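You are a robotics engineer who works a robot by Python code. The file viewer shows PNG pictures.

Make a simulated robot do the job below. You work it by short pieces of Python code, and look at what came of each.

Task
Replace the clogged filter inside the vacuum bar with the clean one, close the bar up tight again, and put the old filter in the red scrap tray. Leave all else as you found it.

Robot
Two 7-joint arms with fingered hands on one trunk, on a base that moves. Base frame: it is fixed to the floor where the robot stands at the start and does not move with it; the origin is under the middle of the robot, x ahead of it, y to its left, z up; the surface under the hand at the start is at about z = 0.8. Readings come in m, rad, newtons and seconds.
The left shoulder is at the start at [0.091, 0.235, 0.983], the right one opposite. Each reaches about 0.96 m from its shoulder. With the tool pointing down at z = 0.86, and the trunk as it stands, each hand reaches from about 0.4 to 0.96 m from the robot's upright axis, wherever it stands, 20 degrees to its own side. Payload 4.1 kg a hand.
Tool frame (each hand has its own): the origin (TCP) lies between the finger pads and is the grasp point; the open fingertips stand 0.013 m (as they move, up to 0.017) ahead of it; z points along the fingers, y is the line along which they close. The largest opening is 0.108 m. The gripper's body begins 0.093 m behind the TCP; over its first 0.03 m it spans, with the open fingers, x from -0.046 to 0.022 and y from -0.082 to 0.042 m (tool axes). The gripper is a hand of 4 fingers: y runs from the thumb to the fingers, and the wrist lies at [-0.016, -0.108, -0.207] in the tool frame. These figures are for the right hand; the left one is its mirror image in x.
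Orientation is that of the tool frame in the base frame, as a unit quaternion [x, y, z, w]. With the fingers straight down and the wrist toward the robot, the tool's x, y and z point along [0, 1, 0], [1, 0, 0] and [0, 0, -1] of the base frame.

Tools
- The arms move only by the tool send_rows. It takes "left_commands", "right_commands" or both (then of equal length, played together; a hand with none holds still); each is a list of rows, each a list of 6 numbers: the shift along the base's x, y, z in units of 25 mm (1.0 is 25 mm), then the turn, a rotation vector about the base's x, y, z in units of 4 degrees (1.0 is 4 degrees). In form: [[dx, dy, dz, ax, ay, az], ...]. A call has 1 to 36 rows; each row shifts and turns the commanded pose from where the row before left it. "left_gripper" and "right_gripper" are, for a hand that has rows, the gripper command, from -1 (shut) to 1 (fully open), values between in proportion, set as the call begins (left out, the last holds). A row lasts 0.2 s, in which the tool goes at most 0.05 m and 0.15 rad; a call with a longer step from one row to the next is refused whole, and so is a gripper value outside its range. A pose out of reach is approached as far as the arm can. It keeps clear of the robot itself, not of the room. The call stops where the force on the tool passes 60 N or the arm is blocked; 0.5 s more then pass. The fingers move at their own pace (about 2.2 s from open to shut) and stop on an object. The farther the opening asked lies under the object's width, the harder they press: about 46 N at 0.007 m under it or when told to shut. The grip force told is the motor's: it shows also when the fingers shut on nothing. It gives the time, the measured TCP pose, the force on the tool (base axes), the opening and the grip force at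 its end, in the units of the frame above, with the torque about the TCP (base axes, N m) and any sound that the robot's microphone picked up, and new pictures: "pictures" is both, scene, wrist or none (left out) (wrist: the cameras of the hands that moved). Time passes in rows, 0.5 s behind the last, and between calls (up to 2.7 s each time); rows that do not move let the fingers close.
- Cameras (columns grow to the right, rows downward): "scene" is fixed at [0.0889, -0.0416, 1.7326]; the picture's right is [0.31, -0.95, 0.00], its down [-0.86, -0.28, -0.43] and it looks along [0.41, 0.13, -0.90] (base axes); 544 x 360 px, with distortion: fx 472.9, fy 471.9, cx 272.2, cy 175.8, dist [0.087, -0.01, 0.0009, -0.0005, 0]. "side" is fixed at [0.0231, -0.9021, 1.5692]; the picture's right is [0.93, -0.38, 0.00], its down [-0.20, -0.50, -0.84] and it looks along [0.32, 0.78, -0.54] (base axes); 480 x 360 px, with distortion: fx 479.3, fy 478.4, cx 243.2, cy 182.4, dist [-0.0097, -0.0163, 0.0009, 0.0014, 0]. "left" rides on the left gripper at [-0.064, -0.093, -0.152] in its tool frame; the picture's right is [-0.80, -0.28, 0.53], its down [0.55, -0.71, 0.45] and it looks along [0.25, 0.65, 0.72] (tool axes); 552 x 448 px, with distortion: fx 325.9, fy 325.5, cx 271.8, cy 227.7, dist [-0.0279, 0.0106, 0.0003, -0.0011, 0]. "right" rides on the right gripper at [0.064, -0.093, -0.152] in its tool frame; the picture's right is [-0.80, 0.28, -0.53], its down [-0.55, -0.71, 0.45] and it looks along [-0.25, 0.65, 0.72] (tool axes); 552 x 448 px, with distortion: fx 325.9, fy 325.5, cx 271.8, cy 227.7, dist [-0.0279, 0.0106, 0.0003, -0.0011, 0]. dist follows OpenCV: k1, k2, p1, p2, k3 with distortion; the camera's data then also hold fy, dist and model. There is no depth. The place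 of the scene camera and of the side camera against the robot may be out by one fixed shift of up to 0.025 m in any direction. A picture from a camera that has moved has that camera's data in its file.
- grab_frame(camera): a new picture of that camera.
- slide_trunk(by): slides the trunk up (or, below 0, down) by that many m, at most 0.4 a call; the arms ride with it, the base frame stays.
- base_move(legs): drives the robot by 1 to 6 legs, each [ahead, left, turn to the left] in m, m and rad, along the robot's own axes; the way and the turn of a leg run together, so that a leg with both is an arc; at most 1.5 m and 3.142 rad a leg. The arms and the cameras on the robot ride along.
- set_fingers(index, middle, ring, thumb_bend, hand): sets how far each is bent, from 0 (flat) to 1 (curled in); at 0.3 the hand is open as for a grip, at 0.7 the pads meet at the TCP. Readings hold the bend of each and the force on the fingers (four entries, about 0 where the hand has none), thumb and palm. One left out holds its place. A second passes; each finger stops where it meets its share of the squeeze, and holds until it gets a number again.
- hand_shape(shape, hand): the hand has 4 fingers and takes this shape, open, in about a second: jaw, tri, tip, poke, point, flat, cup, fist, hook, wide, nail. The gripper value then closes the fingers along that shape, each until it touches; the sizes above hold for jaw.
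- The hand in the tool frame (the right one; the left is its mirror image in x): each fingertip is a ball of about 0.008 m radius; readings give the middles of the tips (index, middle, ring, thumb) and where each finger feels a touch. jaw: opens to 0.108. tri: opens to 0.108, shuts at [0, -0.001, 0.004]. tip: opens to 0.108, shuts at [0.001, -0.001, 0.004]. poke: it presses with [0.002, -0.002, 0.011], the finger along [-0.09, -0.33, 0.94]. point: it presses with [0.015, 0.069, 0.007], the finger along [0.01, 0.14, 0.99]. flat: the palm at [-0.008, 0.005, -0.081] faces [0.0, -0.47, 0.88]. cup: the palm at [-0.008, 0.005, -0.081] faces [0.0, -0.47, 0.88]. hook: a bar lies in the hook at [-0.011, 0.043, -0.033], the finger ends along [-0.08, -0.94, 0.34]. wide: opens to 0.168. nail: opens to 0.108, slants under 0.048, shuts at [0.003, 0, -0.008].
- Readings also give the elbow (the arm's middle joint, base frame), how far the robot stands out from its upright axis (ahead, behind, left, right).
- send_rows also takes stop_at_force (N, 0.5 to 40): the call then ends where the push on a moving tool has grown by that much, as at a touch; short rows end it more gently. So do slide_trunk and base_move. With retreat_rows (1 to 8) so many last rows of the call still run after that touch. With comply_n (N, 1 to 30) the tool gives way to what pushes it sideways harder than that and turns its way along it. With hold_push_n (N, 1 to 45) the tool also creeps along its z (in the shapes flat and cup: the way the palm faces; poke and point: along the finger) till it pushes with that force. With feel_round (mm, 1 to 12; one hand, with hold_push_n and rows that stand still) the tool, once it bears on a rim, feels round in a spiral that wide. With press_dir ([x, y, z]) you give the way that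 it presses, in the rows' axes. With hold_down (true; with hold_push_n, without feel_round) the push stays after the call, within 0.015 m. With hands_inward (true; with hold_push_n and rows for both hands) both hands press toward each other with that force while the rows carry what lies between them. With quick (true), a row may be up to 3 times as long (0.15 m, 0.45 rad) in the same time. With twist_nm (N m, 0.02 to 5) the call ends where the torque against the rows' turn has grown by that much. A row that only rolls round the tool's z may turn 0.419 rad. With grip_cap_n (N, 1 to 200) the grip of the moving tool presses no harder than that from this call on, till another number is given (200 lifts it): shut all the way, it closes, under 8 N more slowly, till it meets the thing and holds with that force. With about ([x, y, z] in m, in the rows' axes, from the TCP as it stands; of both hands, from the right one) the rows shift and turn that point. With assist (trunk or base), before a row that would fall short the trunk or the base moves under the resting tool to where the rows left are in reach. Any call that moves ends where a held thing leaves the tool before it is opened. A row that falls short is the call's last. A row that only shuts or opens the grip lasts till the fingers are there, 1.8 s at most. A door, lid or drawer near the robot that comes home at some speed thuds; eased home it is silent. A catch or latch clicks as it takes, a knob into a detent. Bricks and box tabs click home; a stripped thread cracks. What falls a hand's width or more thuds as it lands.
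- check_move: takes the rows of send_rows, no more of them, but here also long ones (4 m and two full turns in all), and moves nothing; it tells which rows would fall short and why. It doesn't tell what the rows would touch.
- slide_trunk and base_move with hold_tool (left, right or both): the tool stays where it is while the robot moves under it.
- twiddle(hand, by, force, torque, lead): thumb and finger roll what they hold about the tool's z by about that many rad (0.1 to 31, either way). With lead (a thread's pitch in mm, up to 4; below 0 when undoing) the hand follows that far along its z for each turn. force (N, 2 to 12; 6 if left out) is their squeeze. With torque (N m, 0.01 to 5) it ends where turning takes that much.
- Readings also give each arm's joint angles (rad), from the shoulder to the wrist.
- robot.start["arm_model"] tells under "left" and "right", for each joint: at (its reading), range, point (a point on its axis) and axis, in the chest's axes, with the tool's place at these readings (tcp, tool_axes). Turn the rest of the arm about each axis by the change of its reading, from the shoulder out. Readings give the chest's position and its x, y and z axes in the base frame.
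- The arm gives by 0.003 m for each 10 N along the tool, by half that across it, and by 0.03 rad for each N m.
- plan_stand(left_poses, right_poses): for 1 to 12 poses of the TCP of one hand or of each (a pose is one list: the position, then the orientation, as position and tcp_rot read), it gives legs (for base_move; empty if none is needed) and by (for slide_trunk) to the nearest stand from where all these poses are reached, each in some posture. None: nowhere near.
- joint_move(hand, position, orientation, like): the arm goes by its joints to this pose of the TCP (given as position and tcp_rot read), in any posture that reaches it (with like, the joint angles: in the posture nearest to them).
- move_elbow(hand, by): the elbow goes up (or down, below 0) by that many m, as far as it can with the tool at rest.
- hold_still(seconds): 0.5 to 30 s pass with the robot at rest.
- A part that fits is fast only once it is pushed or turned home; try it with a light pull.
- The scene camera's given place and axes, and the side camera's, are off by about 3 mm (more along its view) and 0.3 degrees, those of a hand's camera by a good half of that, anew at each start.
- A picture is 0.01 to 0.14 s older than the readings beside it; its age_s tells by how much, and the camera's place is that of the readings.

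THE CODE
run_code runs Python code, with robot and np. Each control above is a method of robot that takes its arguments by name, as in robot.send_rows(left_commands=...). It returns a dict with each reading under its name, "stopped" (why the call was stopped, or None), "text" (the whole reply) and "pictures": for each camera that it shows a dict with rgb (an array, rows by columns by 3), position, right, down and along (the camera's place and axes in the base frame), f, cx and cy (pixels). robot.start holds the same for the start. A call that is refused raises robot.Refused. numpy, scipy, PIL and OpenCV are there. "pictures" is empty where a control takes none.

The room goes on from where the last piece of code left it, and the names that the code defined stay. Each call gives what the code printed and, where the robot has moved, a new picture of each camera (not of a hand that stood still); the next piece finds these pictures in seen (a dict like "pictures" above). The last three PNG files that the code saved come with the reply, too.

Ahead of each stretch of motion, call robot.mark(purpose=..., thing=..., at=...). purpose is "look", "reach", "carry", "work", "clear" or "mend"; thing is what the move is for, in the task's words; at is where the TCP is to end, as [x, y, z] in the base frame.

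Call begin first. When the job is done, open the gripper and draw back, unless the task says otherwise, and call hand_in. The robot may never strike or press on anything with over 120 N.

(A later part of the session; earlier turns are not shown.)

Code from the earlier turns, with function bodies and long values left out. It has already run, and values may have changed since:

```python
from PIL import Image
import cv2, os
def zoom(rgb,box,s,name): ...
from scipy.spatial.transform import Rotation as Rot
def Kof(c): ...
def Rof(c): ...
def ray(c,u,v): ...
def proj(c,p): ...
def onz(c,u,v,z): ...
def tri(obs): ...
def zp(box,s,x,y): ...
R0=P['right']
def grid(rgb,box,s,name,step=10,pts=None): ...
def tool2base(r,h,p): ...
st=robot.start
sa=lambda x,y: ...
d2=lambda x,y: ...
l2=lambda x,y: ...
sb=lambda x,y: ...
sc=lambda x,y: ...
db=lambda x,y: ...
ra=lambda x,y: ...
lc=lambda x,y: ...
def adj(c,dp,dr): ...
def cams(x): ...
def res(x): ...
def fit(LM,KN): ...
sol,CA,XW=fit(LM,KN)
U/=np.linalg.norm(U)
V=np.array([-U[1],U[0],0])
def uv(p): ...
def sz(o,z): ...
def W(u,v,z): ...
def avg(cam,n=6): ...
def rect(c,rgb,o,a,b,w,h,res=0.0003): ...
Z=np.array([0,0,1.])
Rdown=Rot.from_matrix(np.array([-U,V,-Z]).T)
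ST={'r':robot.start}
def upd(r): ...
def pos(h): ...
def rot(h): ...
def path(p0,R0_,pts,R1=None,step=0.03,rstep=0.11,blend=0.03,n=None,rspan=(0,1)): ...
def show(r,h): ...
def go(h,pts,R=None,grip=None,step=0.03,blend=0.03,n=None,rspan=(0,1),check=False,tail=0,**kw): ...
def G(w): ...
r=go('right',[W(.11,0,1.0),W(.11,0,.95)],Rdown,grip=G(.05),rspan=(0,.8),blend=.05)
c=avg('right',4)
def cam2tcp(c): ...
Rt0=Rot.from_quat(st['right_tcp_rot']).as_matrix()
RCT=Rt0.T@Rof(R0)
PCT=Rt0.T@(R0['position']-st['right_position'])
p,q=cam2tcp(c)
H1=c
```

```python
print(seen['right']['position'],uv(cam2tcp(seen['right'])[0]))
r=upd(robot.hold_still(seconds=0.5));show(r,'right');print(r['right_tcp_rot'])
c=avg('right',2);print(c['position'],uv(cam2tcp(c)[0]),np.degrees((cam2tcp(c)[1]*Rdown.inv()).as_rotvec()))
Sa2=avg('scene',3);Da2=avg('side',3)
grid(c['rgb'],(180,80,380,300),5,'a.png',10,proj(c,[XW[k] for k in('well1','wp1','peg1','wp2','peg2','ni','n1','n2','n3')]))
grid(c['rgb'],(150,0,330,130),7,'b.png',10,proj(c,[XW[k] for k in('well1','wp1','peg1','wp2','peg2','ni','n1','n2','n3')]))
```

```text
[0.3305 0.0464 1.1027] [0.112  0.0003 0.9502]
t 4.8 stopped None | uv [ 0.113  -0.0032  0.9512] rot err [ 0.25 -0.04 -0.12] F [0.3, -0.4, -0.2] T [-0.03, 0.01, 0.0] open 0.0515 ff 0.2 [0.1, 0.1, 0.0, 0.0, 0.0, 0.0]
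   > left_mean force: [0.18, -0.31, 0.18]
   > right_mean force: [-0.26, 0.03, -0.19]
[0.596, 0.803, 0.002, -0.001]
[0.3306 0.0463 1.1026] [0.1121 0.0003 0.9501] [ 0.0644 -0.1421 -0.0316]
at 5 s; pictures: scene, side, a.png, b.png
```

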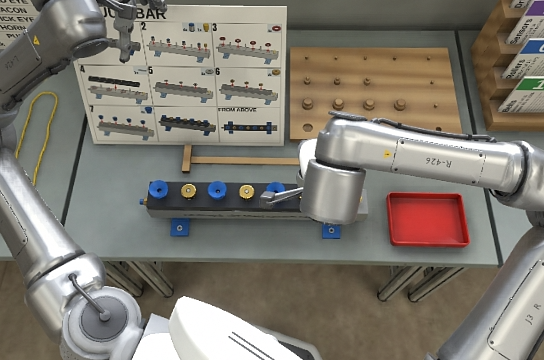

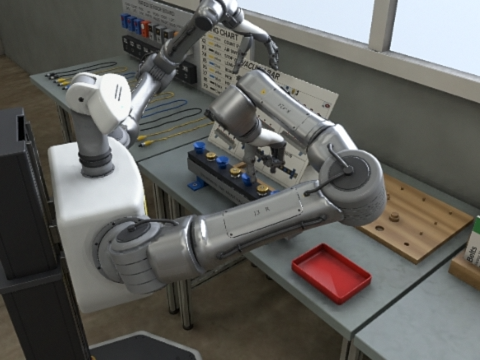

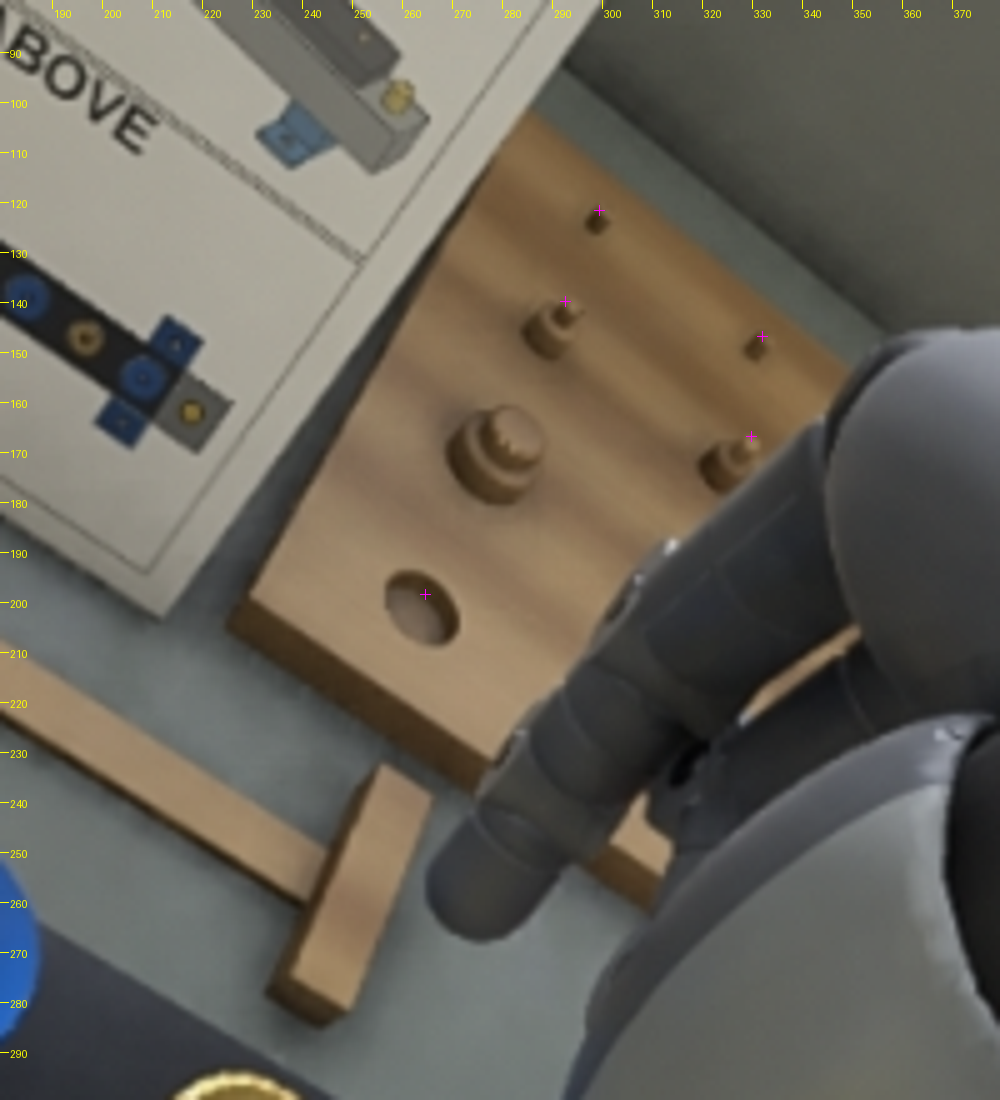

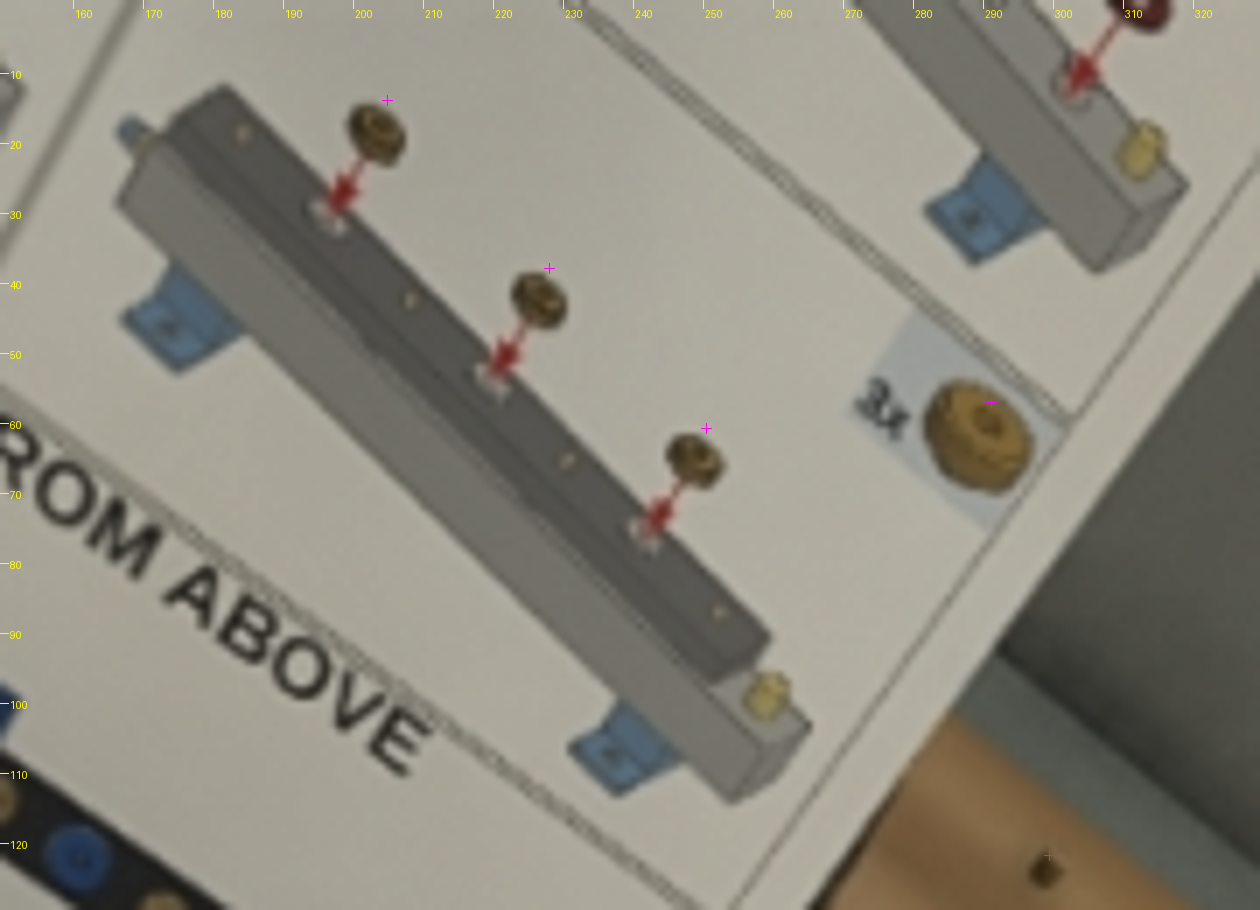

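```python
PCT=np.array([.064,-.093,-.152])
def toolcam(c=R0):
    d=dict(c);d['position']=PCT.copy();d['right'],d['down'],d['along']=RCT.T;return d
TC=toolcam()
print('index tip proj',proj(TC,r['right_fingertips'][0]),'seen',zp((180,80),5,482,887),'thumb',proj(TC,r['right_fingertips'][3]))
a=zp((170,270),9,540,402);b=zp((20,180),7,373,308)
for z in(.038,.040,.042,.044,.046):
    A=onz(TC,*a,z);B=onz(TC,*b,z);print(z,A,B,np.linalg.norm(A-B))
for z in (.906,.907,.908,.909):
    A=uv(onz(H1,*a,z));B=uv(onz(H1,*b,z));print(z,A,B,np.linalg.norm(A-B))
AM=robot.start['arm_model']
def fk(r,h='right'):
    m=AM[h];q=np.array(r[h+'_joint angles'])-m['at'];p=np.array(m['tcp']);A=np.array(m['tool_axes']).T
    for i in range(6,-1,-1):
        Q=Rot.from_rotvec(np.array(m['axis'][i])/np.linalg.norm(m['axis'][i])*q[i]);p=m['point'][i]+Q.apply(p-m['point'][i]);A=Q.as_matrix()@A
    Cx=np.array(r['chest axes']).T
    return np.array(r['chest position'])+Cx@p
print(fk(st)-st['right_position'],uv(fk(r)))
im=H1['rgb']
grid(im,(200,220,320,400),6,'a.png',10,proj(TC,np.array(r['right_fingertips'])[[0,3]]))
```

```text
index tip proj [276.835  254.0275] seen (276.0, 257.0) thumb [248.2891 351.6535]
0.038 [ 0.0031 -0.0042  0.038 ] [ 0.1097 -0.0044  0.038 ] 0.10651120803515016
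0.04 [ 0.0025 -0.0032  0.04  ] [ 0.1101 -0.0034  0.04  ] 0.10763237864604647
0.042 [ 0.0019 -0.0023  0.042 ] [ 0.1106 -0.0025  0.042 ] 0.10875354925694279
0.044 [ 0.0012 -0.0014  0.044 ] [ 0.1111 -0.0016  0.044 ] 0.10987471986783912
0.046 [ 0.0006 -0.0004  0.046 ] [ 0.1116 -0.0006  0.046 ] 0.11099589047873543
0.906 [ 0.1118 -0.0023  0.906 ] [ 0.0014 -0.0025  0.906 ] 0.11041803646271117
0.907 [ 0.1115 -0.0028  0.907 ] [ 0.0016 -0.0029  0.907 ] 0.1098566839641717
0.908 [ 0.1112 -0.0032  0.908 ] [ 0.0019 -0.0034  0.908 ] 0.10929533146563225
0.909 [ 0.1109 -0.0037  0.909 ] [ 0.0021 -0.0039  0.909 ] 0.1087339789670928
[-0.0045 -0.0009  0.0032] [ 0.1107 -0.0055  0.9537]
at 5 s; pictures: a.png
```

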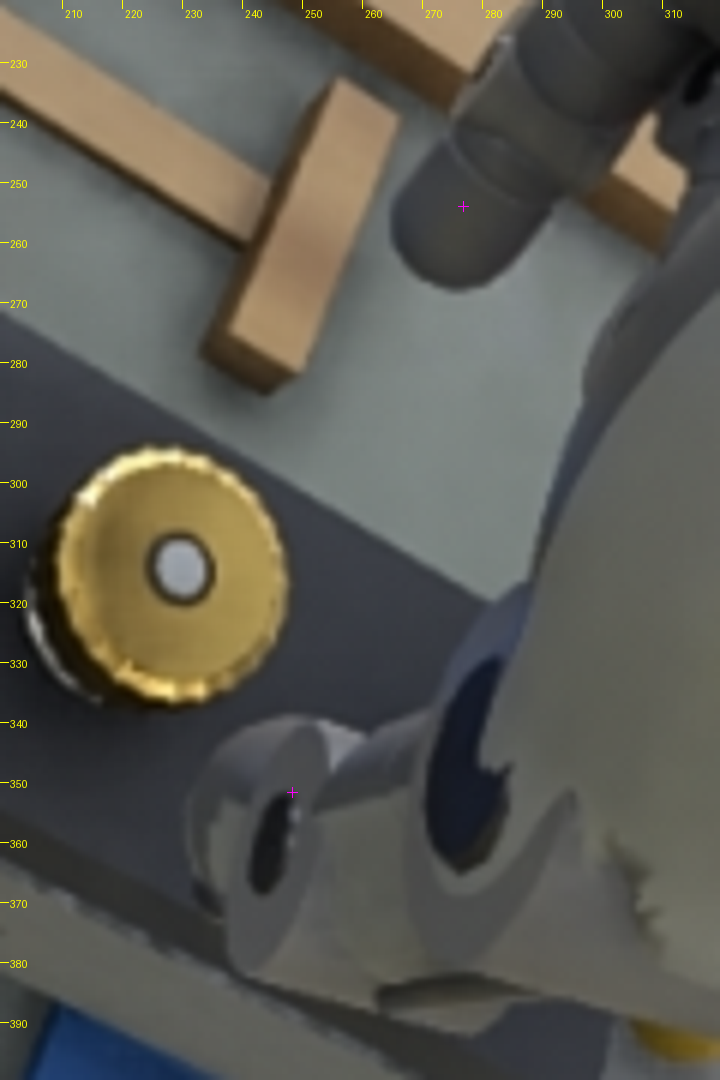

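```python
def rel(h,pts,R=None,**kw):
    # way points as shifts (du,dv,dz) from the present commanded pose
    p=pos(h);return go(h,[p+d[0]*U+d[1]*V+d[2]*Z for d in pts],R,**kw)
r=rel('right',[(-.002,.0005,-.015),(-.002,.0005,-.0455)],step=.012,stop_at_force=8)
print(r['right_fingertips'])
c=avg('right',3);print(uv(cam2tcp(c)[0]));H2=c
grid(c['rgb'],(200,220,320,400),6,'a.png',10,proj(TC,np.array(r['right_fingertips'])[[0,3]]))
```

```text
t 7.1 stopped None | uv [ 0.1081 -0.0027  0.9045] rot err [ 0.25 -0.04 -0.12] F [-0.2, 0.3, -0.4] T [-0.03, -0.01, -0.01] open 0.0515 ff 0.0 [0.0, 0.0, 0.0, 0.0, 0.1, 0.1]
   > right joints allow a turn about the tool's z of: [5.76, -1.047]
[[0.0001, 0.0318, 0.0044], [-0.01, -0.004, -0.051], [-0.0267, -0.0092, -0.0605], [-0.0027, -0.0332, 0.0029]]
[ 0.1082 -0.0015  0.9044]
at 7 s; pictures: scene, right, side, a.png
```

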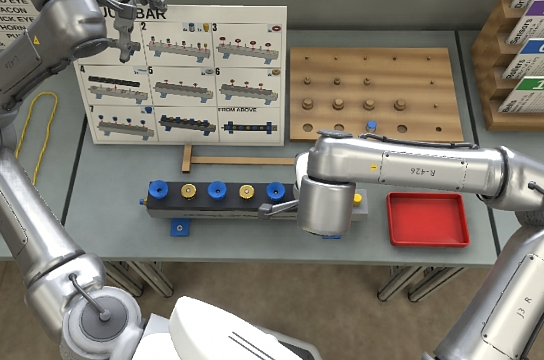

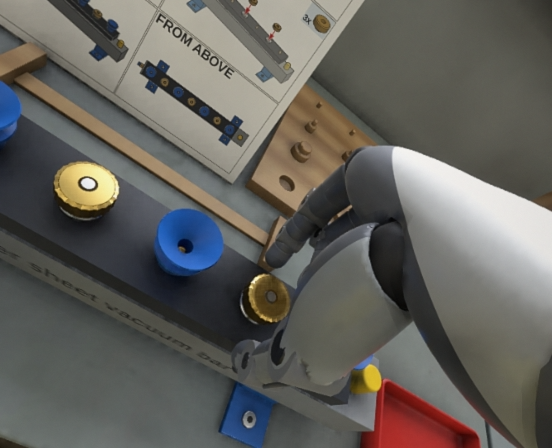

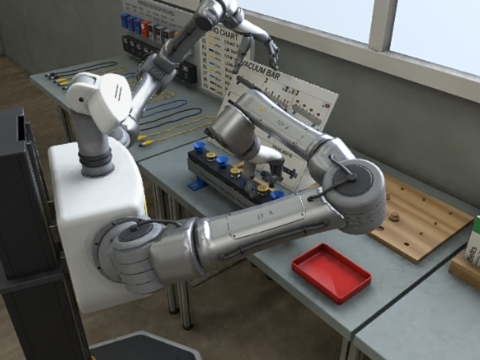

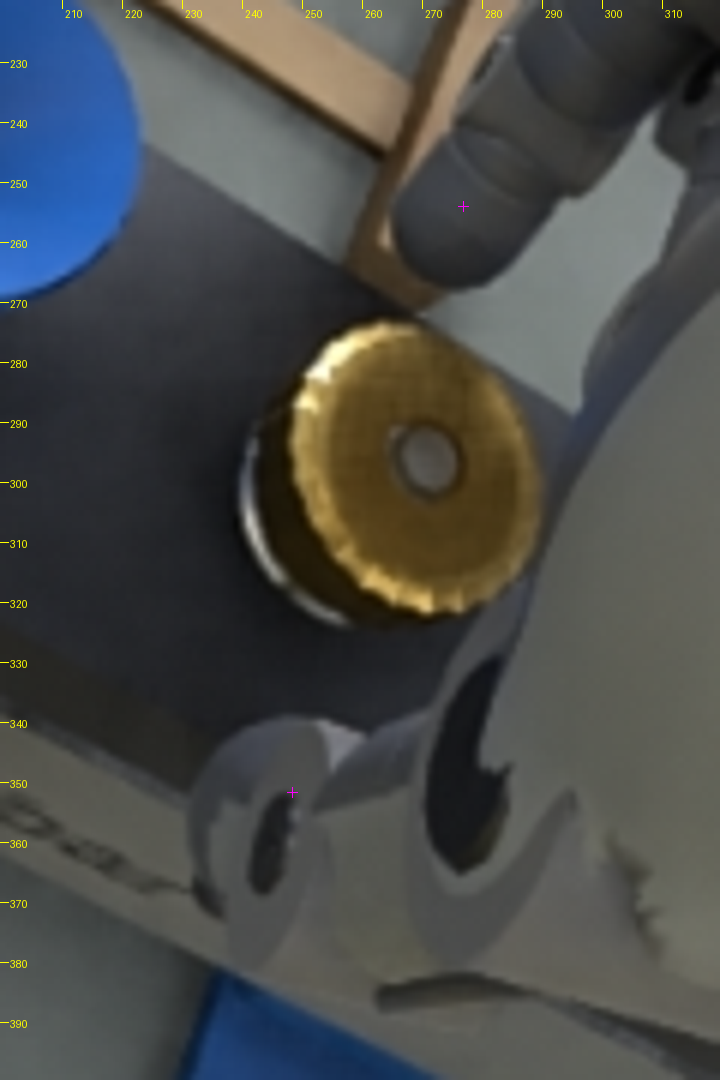

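```python
def blob(rgb,u,v,rad,f):
    x0,y0=int(round(u))-rad,int(round(v))-rad
    sub=cv2.resize(rgb[y0:y0+2*rad+1,x0:x0+2*rad+1],None,fx=6,fy=6,interpolation=cv2.INTER_CUBIC).astype(float)
    m=f(sub).astype(np.uint8);n,lab,stt,cen=cv2.connectedComponentsWithStats(m)
    k=lab[lab.shape[0]//2,lab.shape[1]//2]
    if k==0: k=1+np.argmin(np.linalg.norm(cen[1:]-np.array(lab.shape[::-1])/2,axis=1)+1e3*(stt[1:,4]<100))
    return zp((x0,y0),6,*cen[k]),stt[k,4]/36
stud=lambda s:(s[...,2]>0.72*s[...,0])&(s[...,2]>60)
a2=blob(H2['rgb'],271,296,8,stud);b2=blob(H2['rgb'],88.5,184,10,lambda s:s[...,2]>170)
a1=blob(H1['rgb'],229.6,314,8,lambda s:s[...,2]>110);b1=blob(H1['rgb'],73,223.6,10,lambda s:s[...,2]>150)
print(a1,b1,a2,b2)
def pair(a,b,L=.11,C=None):
    C=C or TC
    from scipy.optimize import brentq
    z=brentq(lambda z:np.linalg.norm(onz(C,*a,z)-onz(C,*b,z))-L,-.08,.2);return onz(C,*a,z),onz(C,*b,z)
print(pair(a1[0],b1[0]),pair(a2[0],b2[0]))
```

```text
((np.float64(229.77387152777777), np.float64(314.15416666666664)), np.float64(53.333333333333336)) ((np.float64(72.77206863101733), np.float64(223.5324663514005)), np.float64(76.36111111111111)) ((np.float64(270.9948762567672), np.float64(296.764694508894)), np.float64(47.888888888888886)) ((np.float64(87.76776191648207), np.float64(183.01712609730083)), np.float64(112.86111111111111))
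(array([ 0.0011, -0.0013,  0.0439]), array([ 0.1111, -0.0016,  0.0439])) (array([-0.0023, -0.002 , -0.003 ]), array([ 0.1077, -0.0018, -0.003 ]))
at 7 s; pictures: none, as the robot has not moved
```

```python
robot.mark(purpose='work',thing='right brass nut of the vacuum bar',at=list(W(.11,-.002,.915)))
r=upd(robot.twiddle(hand='right',by=-12.57,force=8,torque=0.8,lead=-1.25));show(r,'right')
print(r['right_fingertips'])
c=avg('right',3);print(uv(cam2tcp(c)[0]));H3=c
grid(c['rgb'],(200,220,320,400),6,'a.png',10,proj(TC,np.array(r['right_fingertips'])[[0,3]]))
```

```text
t 66.8 stopped None | uv [ 0.1112 -0.0019  0.9094] rot err [-0.89 -1.2   0.7 ] F [0.0, -0.2, 0.3] T [-0.01, -0.02, -0.02] open 0.0327 ff 0.1 [0.0, 0.1, 0.0, 0.0, 0.1, 0.0]
   > left_mean force: [0.04, 0.01, 0.23]
   > right_mean force: [-0.19, 0.33, -0.39]
   > fingers rolled: -12.566
   > strokes: 5
[[0.0, 0.0236, 0.0042], [-0.0091, -0.004, -0.0528], [-0.0267, -0.0092, -0.0605], [-0.0018, -0.0242, 0.0032]]
[ 0.1108 -0.0007  0.9104]
at 67 s; pictures: scene, right, side, a.png
```

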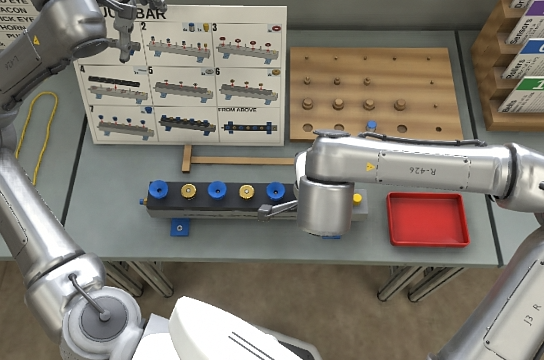

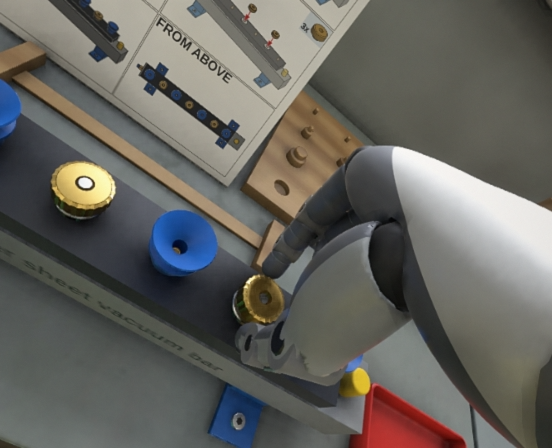

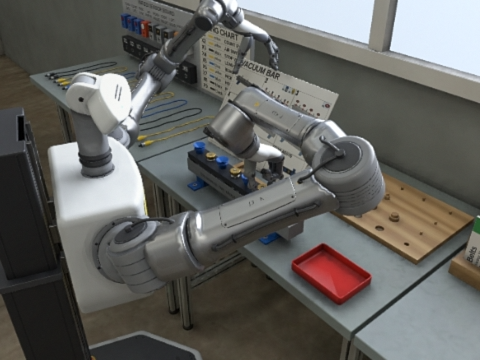

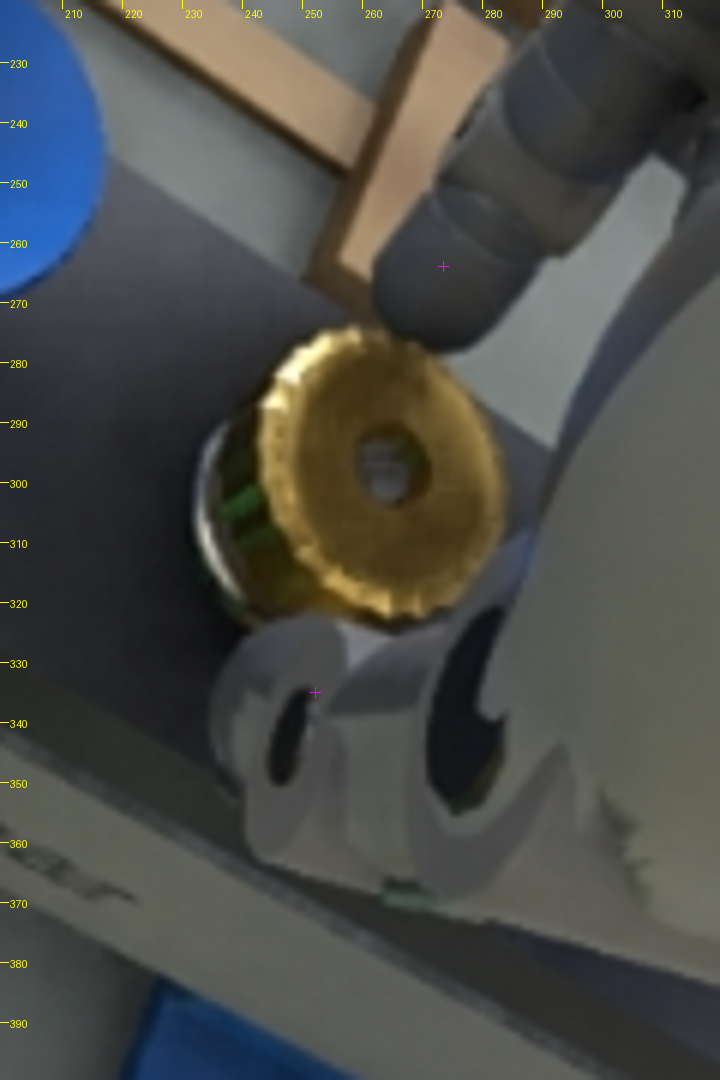

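```python
b3=blob(H3['rgb'],85.5,183,10,lambda s:s[...,2]>170);print(b3)
def campose(c,obs):
    # camera position (bar frame u,v,z) from landmarks with known bar coordinates, orientation as stated
    A=np.zeros((3,3));b=np.zeros(3)
    for px,X in obs:
        o,d=ray(c,*px);M=np.eye(3)-np.outer(d,d);A+=M;b+=M@W(*X)
    c=dict(c);c['position']=np.linalg.solve(A,b);return c
ZS=.907
for nm,c,a,b,dz in(('H1',H1,a1[0],b1[0],0),('H2',H2,a2[0],b2[0],0),('H3',H3,(265.6,297.7),b3[0],.0023)):
    cc=campose(c,[(a,(.11,0,ZS+dz)),(b,(0,0,ZS))]);p,q=cam2tcp(cc)
    print(nm,uv(p),'stated',uv(cam2tcp(c)[0]),np.degrees((q*Rdown.inv()).as_rotvec()),'nut in tool',q.inv().apply(W(.11,0,ZS+dz)-p))
print(r['right_joint angles'],r['right_elbow'])
```

```text
((np.float64(84.86138086719482), np.float64(182.44166879631996)), np.float64(108.69444444444444))
H1 [0.1112 0.0013 0.9509] stated [ 0.1128 -0.0015  0.951 ] [ 0.0637 -0.1517 -0.0224] nut in tool [ 0.0012 -0.0014  0.0439]
H2 [0.1077 0.0018 0.9039] stated [ 0.1082 -0.0015  0.9044] [ 0.1225 -0.1291 -0.1341] nut in tool [-0.0023 -0.0018 -0.0031]
H3 [0.1095 0.0027 0.9089] stated [ 0.1108 -0.0007  0.9104] [-0.9754 -1.2058  0.8352] nut in tool [-0.0005 -0.0027 -0.0005]
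[1.888, 0.812, -1.204, 2.164, -1.759, 1.484, -1.644] [0.4175, -0.3512, 1.1548]
at 67 s; pictures: none, as the robot has not moved
```

```python
r=upd(robot.twiddle(hand='right',by=-31,force=6,lead=-1.25));show(r,'right')
print(r['right_fingertips'])
def look(name='a.png',box=(200,220,320,400),s=6,n=3):
    c=avg('right',n);print('cam->tcp',uv(cam2tcp(c)[0]),np.degrees((cam2tcp(c)[1]*Rdown.inv()).as_rotvec()))
    grid(c['rgb'],box,s,name,10);return c
H4=look()
```

```text
t 162.8 stopped it has come off its thread and is still held | uv [0.1091 0.0038 0.9215] rot err [ -1.6   -0.94 -68.63] F [2.0, -0.6, -1.0] T [0.0, -0.01, -0.02] open 0.0183 ff 13.3 [12.5, 0.1, 0.0, 0.0, 11.7, 0.1]
   > right_touch: [[-0.0006, 0.0095, 0.0043], -, -, [-0.0026, -0.0142, 0.003]]
   > fingers rolled: -14.521
   > strokes: 9
[[0.0005, 0.0148, 0.0033], [-0.0092, -0.0019, -0.064], [-0.0268, -0.0046, -0.0713], [-0.0007, -0.0195, 0.0023]]
cam->tcp [0.1111 0.0045 0.9217] [ -1.7521  -0.9893 -68.5446]
at 163 s; pictures: scene, right, side, a.png
```

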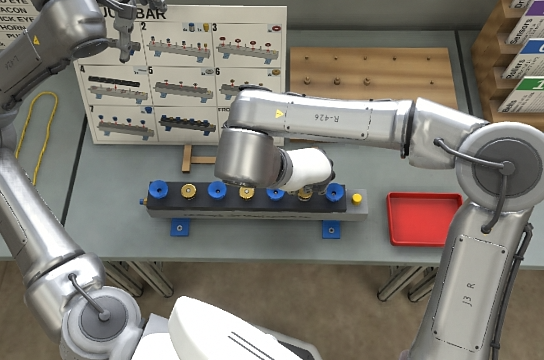

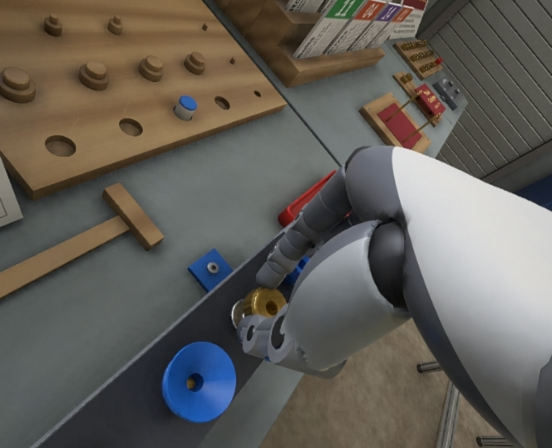

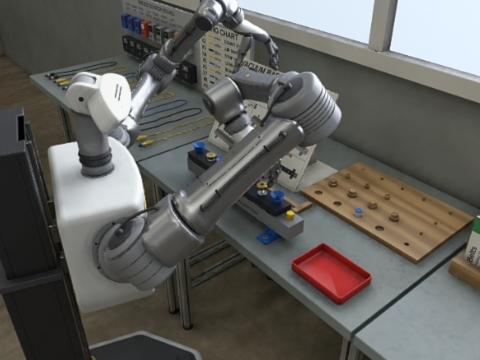

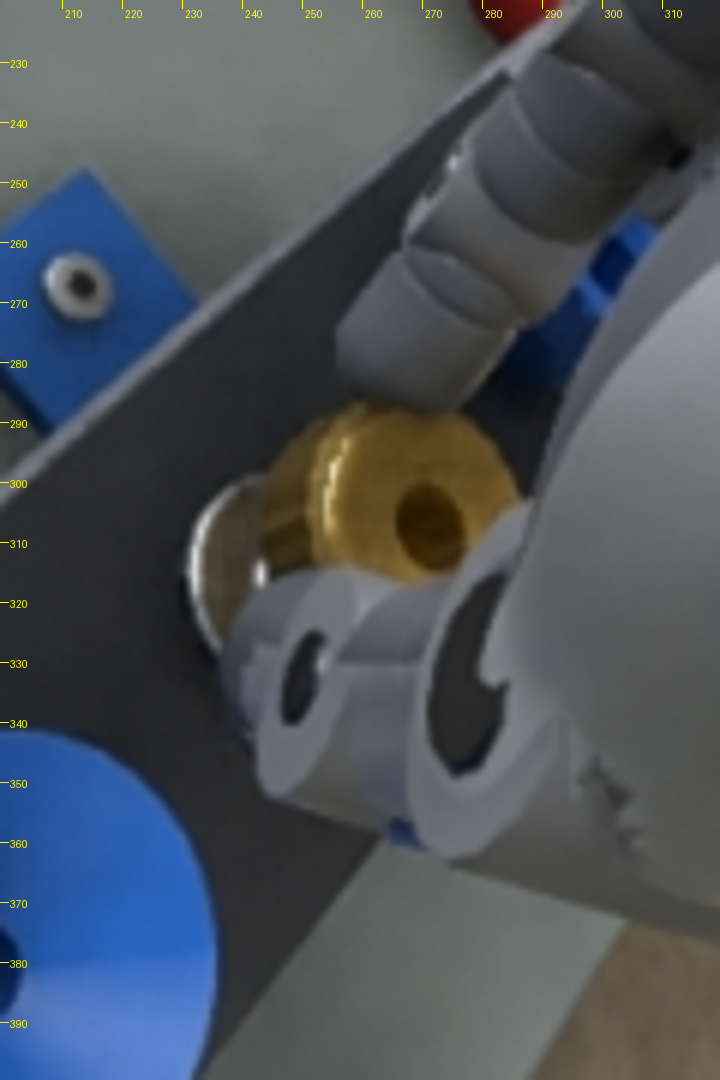

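```python
print(r['text'])
Da=avg('side',4);Sa=avg('scene',4)
grid(Da['rgb'],(230,155,300,220),14,'b.png',10)
grid(Sa['rgb'],(270,160,350,220),12,'c.png',10)
def circ(cn,rad,n=24,e1=(1,0,0),e2=(0,1,0)):
    t=np.linspace(0,2*np.pi,n,endpoint=False);return np.array(cn)+rad*(np.outer(np.cos(t),e1)+np.outer(np.sin(t),e2))
for z in(-.006,-.003,0,.003): print(z,onz(TC,271.3,307.3,z))
grid(H4['rgb'],(220,255,310,345),12,'a.png',10,proj(TC,np.vstack([circ(onz(TC,271.3,307.3,-.002),.0135),np.array(r['right_fingertips'])[[0,3]]])))
```

```text
t: 162.8
left_position: [0.5646, 0.3557, 1.0892]
left_tcp_rot: [0.707, 0.707, -0.001, 0.0]
left_force: [-0.5, -0.1, -0.5]
left_wrist_torque: [0.02, -0.01, 0.01]
left_opening: 0.1077
left_finger_force: 0.0
left_shape: jaw
left_bend: [0.3, 0.3, 0.3, 0.3]
left_finger forces: [0.0, 0.0, 0.0, 0.0, 0.1, 0.1]
left_fingertips: [[-0.0088, 0.0604, 0.0039], [0.0098, 0.0617, 0.0042], [0.0277, 0.0609, 0.0001], [0.0074, -0.0606, 0.0019]]
left_joint angles: [1.279, 1.311, -0.321, 2.004, 1.478, -1.923, 0.887]
left_elbow: [0.3042, 0.5487, 1.0462]
right_position: [0.4425, 0.0174, 0.9215]
right_tcp_rot: [0.944, 0.328, -0.006, 0.014]
right_force: [2.0, -0.6, -1.0]
right_wrist_torque: [0.0, -0.01, -0.02]
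right_opening: 0.0183
right_finger_force: 13.3
right_shape: tip
right_bend: [0.64, 1.0, 1.0, 0.61]
right_finger forces: [12.5, 0.1, 0.0, 0.0, 11.7, 0.1]
right_fingertips: [[0.0005, 0.0148, 0.0033], [-0.0092, -0.0019, -0.064], [-0.0268, -0.0046, -0.0713], [-0.0007, -0.0195, 0.0023]]
right_touch: [[-0.0006, 0.0095, 0.0043], -, -, [-0.0026, -0.0142, 0.003]]
right_joint angles: [2.169, 0.529, -1.529, 1.803, -1.356, 1.852, -0.651]
right_elbow: [0.402, -0.2191, 1.2219]
trunk travel left (down, up): [-0.475, 0.465]
robot x, y, heading: [-0.0033, 0.0007, 0.004]
stands out: [0.647, 0.289, 0.634, 0.306]
chest position: [0.004, 0.0021, 0.9677]
chest axes: [[1.0, 0.0, -0.0039], [0.0, 1.0, -0.0018], [0.0039, 0.0018, 1.0]]
fingers rolled: -14.521
strokes: 9
stopped: it has come off its thread and is still held
-0.006 [-0.0031 -0.0093 -0.006 ]
-0.003 [-0.0045 -0.0076 -0.003 ]
0 [-0.0059 -0.0059  0.    ]
0.003 [-0.0073 -0.0042  0.003 ]
at 163 s; pictures: b.png, c.png, a.png
```

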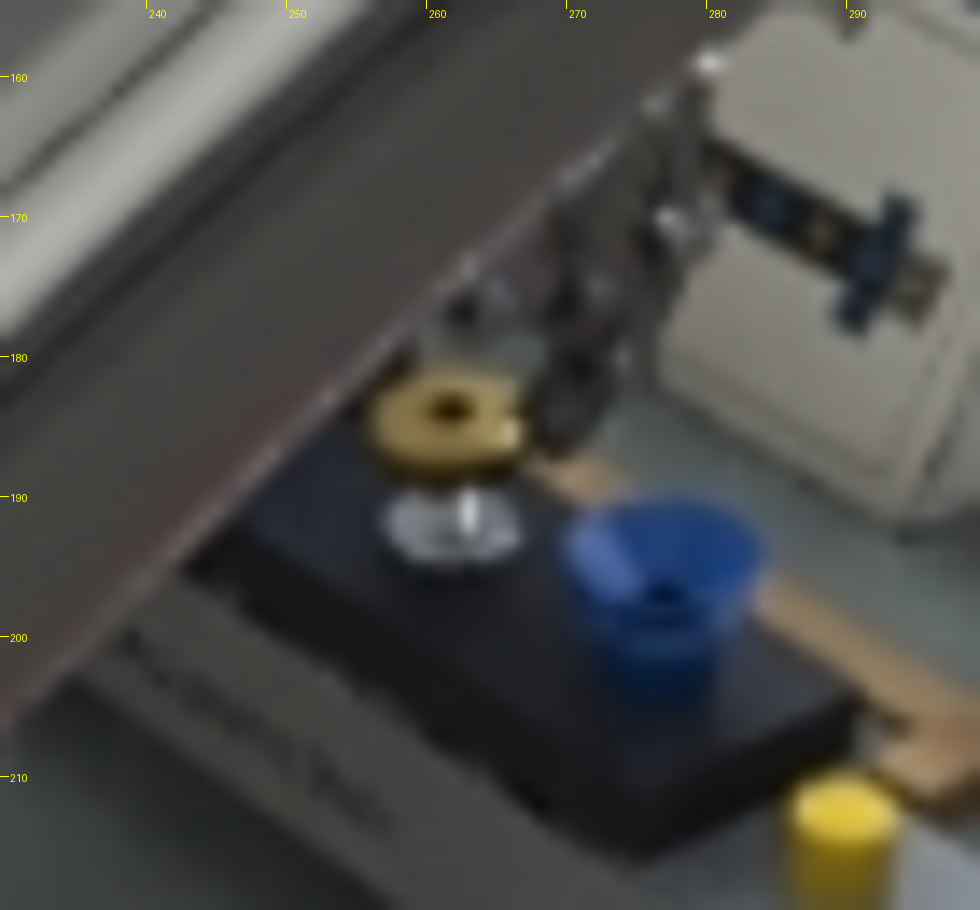

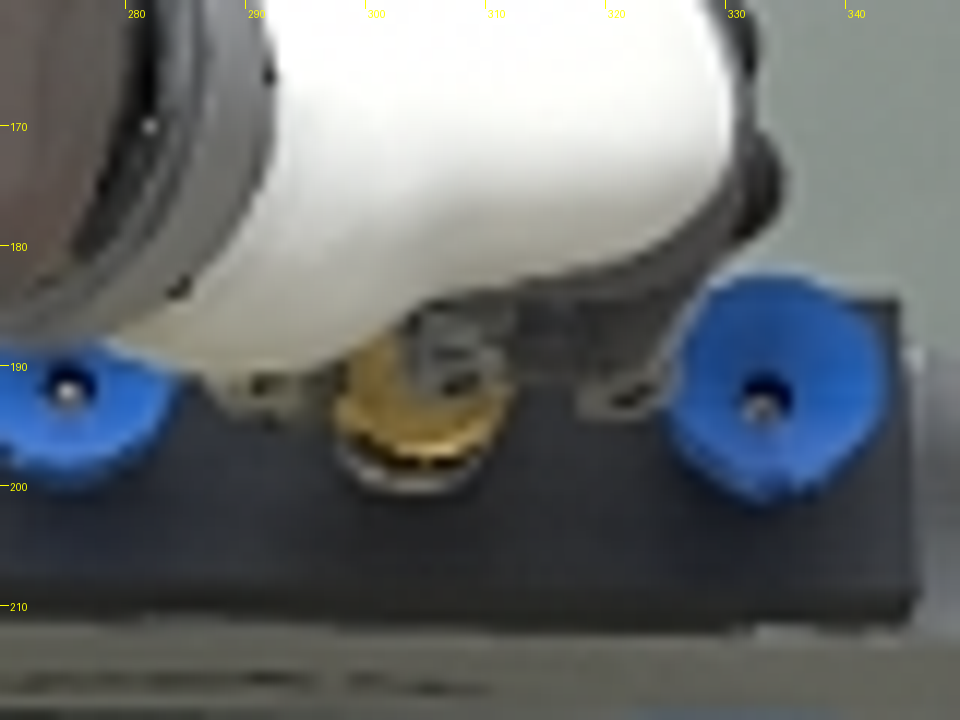

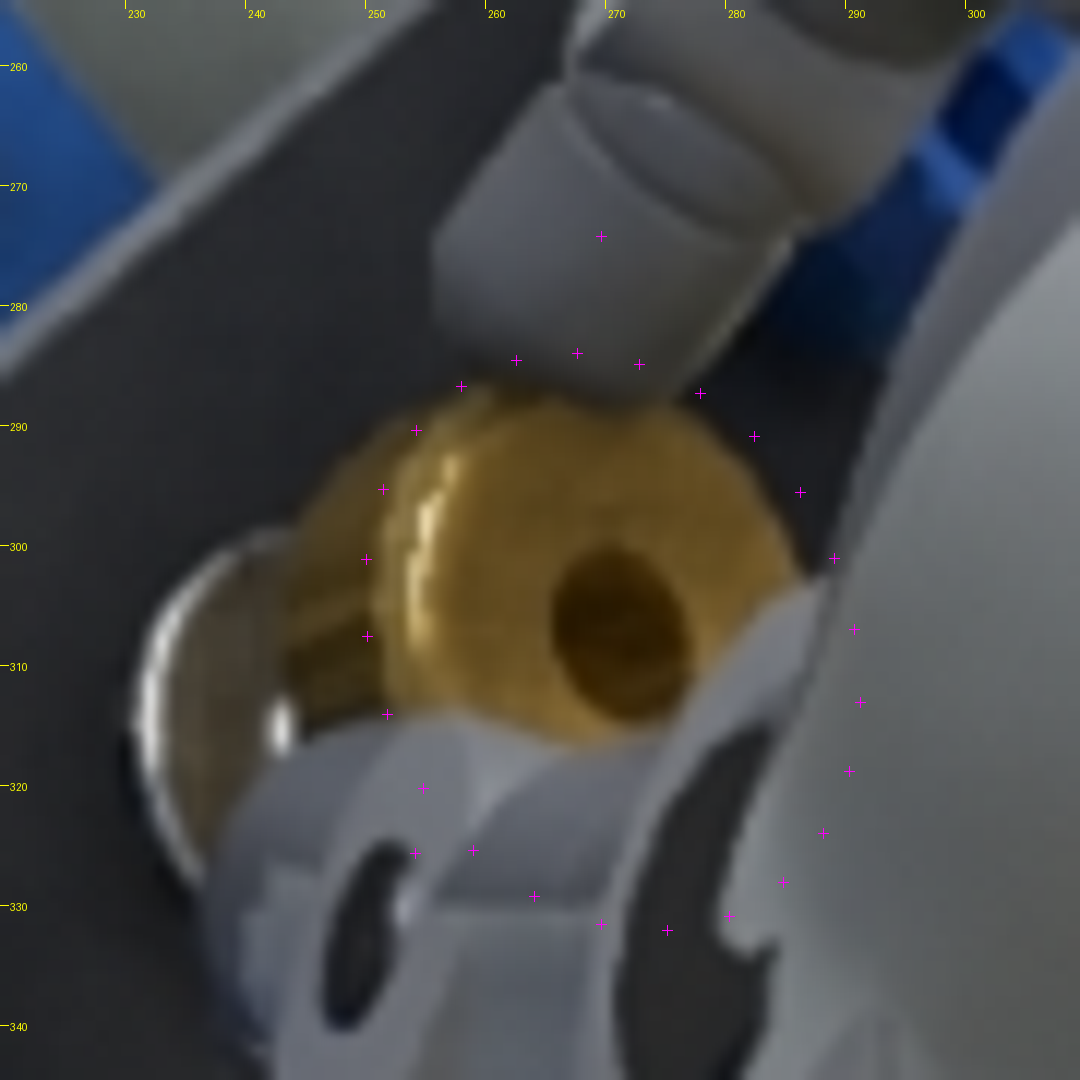

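```python
robot.mark(purpose='carry',thing='right brass nut',at=list(W(.34,.105,.82)))
p=pos('right')
r=go('right',[p+.018*Z],step=.006)
H5=look('b.png',(220,255,310,345),10)
if r['right_finger_force']>5 and r['right_opening']>.014:
    r=go('right',[p+.04*Z,W(.30,.105,.955),W(.34,.105,.90),W(.34,.105,.84)],Rdown,step=.022,rspan=(.1,.85))
    H6=look('a.png',(200,220,320,400),6)
```

```text
t 164.0 stopped stopped in row 4 (right hand): the held thing left the tool; the commanded pose is now the measured one | uv [0.1082 0.003  0.9325] rot err [ -1.6   -0.93 -68.52] F [-0.5, -0.4, 0.0] T [0.05, 0.0, 0.02] open 0.0016 ff 0.0 [0.0, 0.1, 0.0, 0.0, 0.0, 0.1]
   > right joints allow a turn about the tool's z of: [4.538, -2.094]
   > heard: thud
   > stopped in row 4 (right hand): the held thing left the tool; the commanded pose is now the measured one
cam->tcp [0.1082 0.0039 0.9327] [ -1.6783  -0.8669 -68.5097]
at 165 s; pictures: scene, right, side, b.png
```

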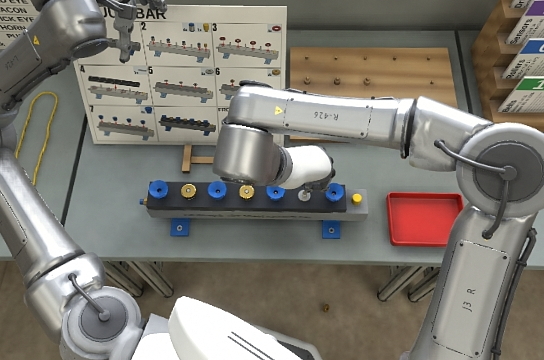

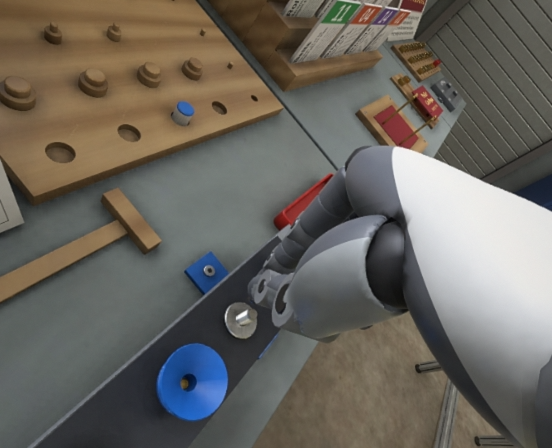

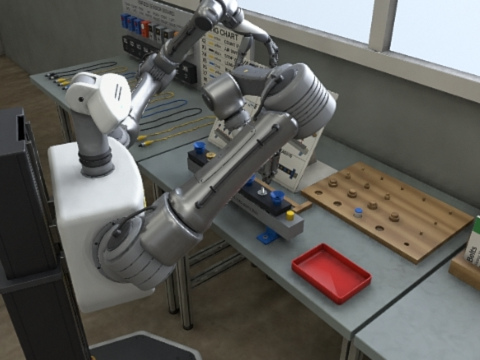

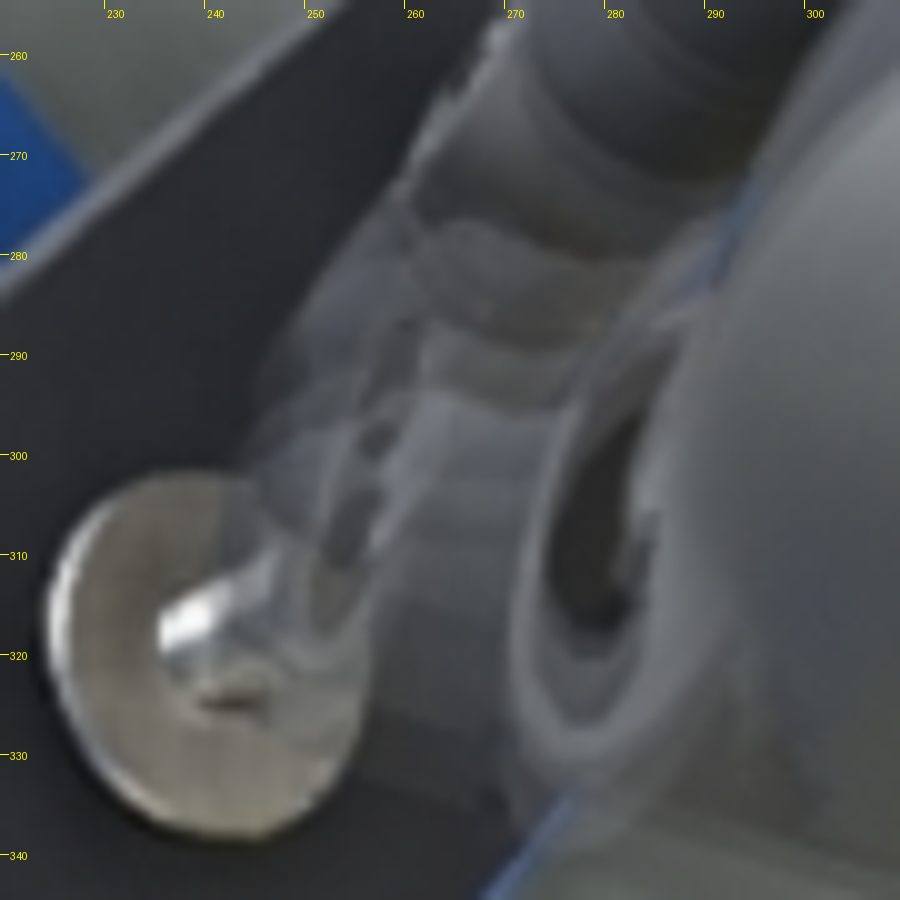

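```python
Sa=avg('scene',4);Da=avg('side',4);Hc=avg('right',3)
grid(Sa['rgb'],(220,250,460,360),6,'a.png',10)
grid(Da['rgb'],(80,200,340,360),5,'b.png',20)
grid(Hc['rgb'],(280,280,552,448),4,'c.png',20)
p=onz(CA['S'],326,308,0.006);print(p,uv(p),proj(CA['D'],p),proj(Hc,p))
```

```text
[ 0.4284 -0.124   0.006 ] [ 0.2403 -0.0509  0.006 ] [270.6282 437.8257] [128.5442 380.7281]
at 168 s; pictures: a.png, b.png, c.png
```

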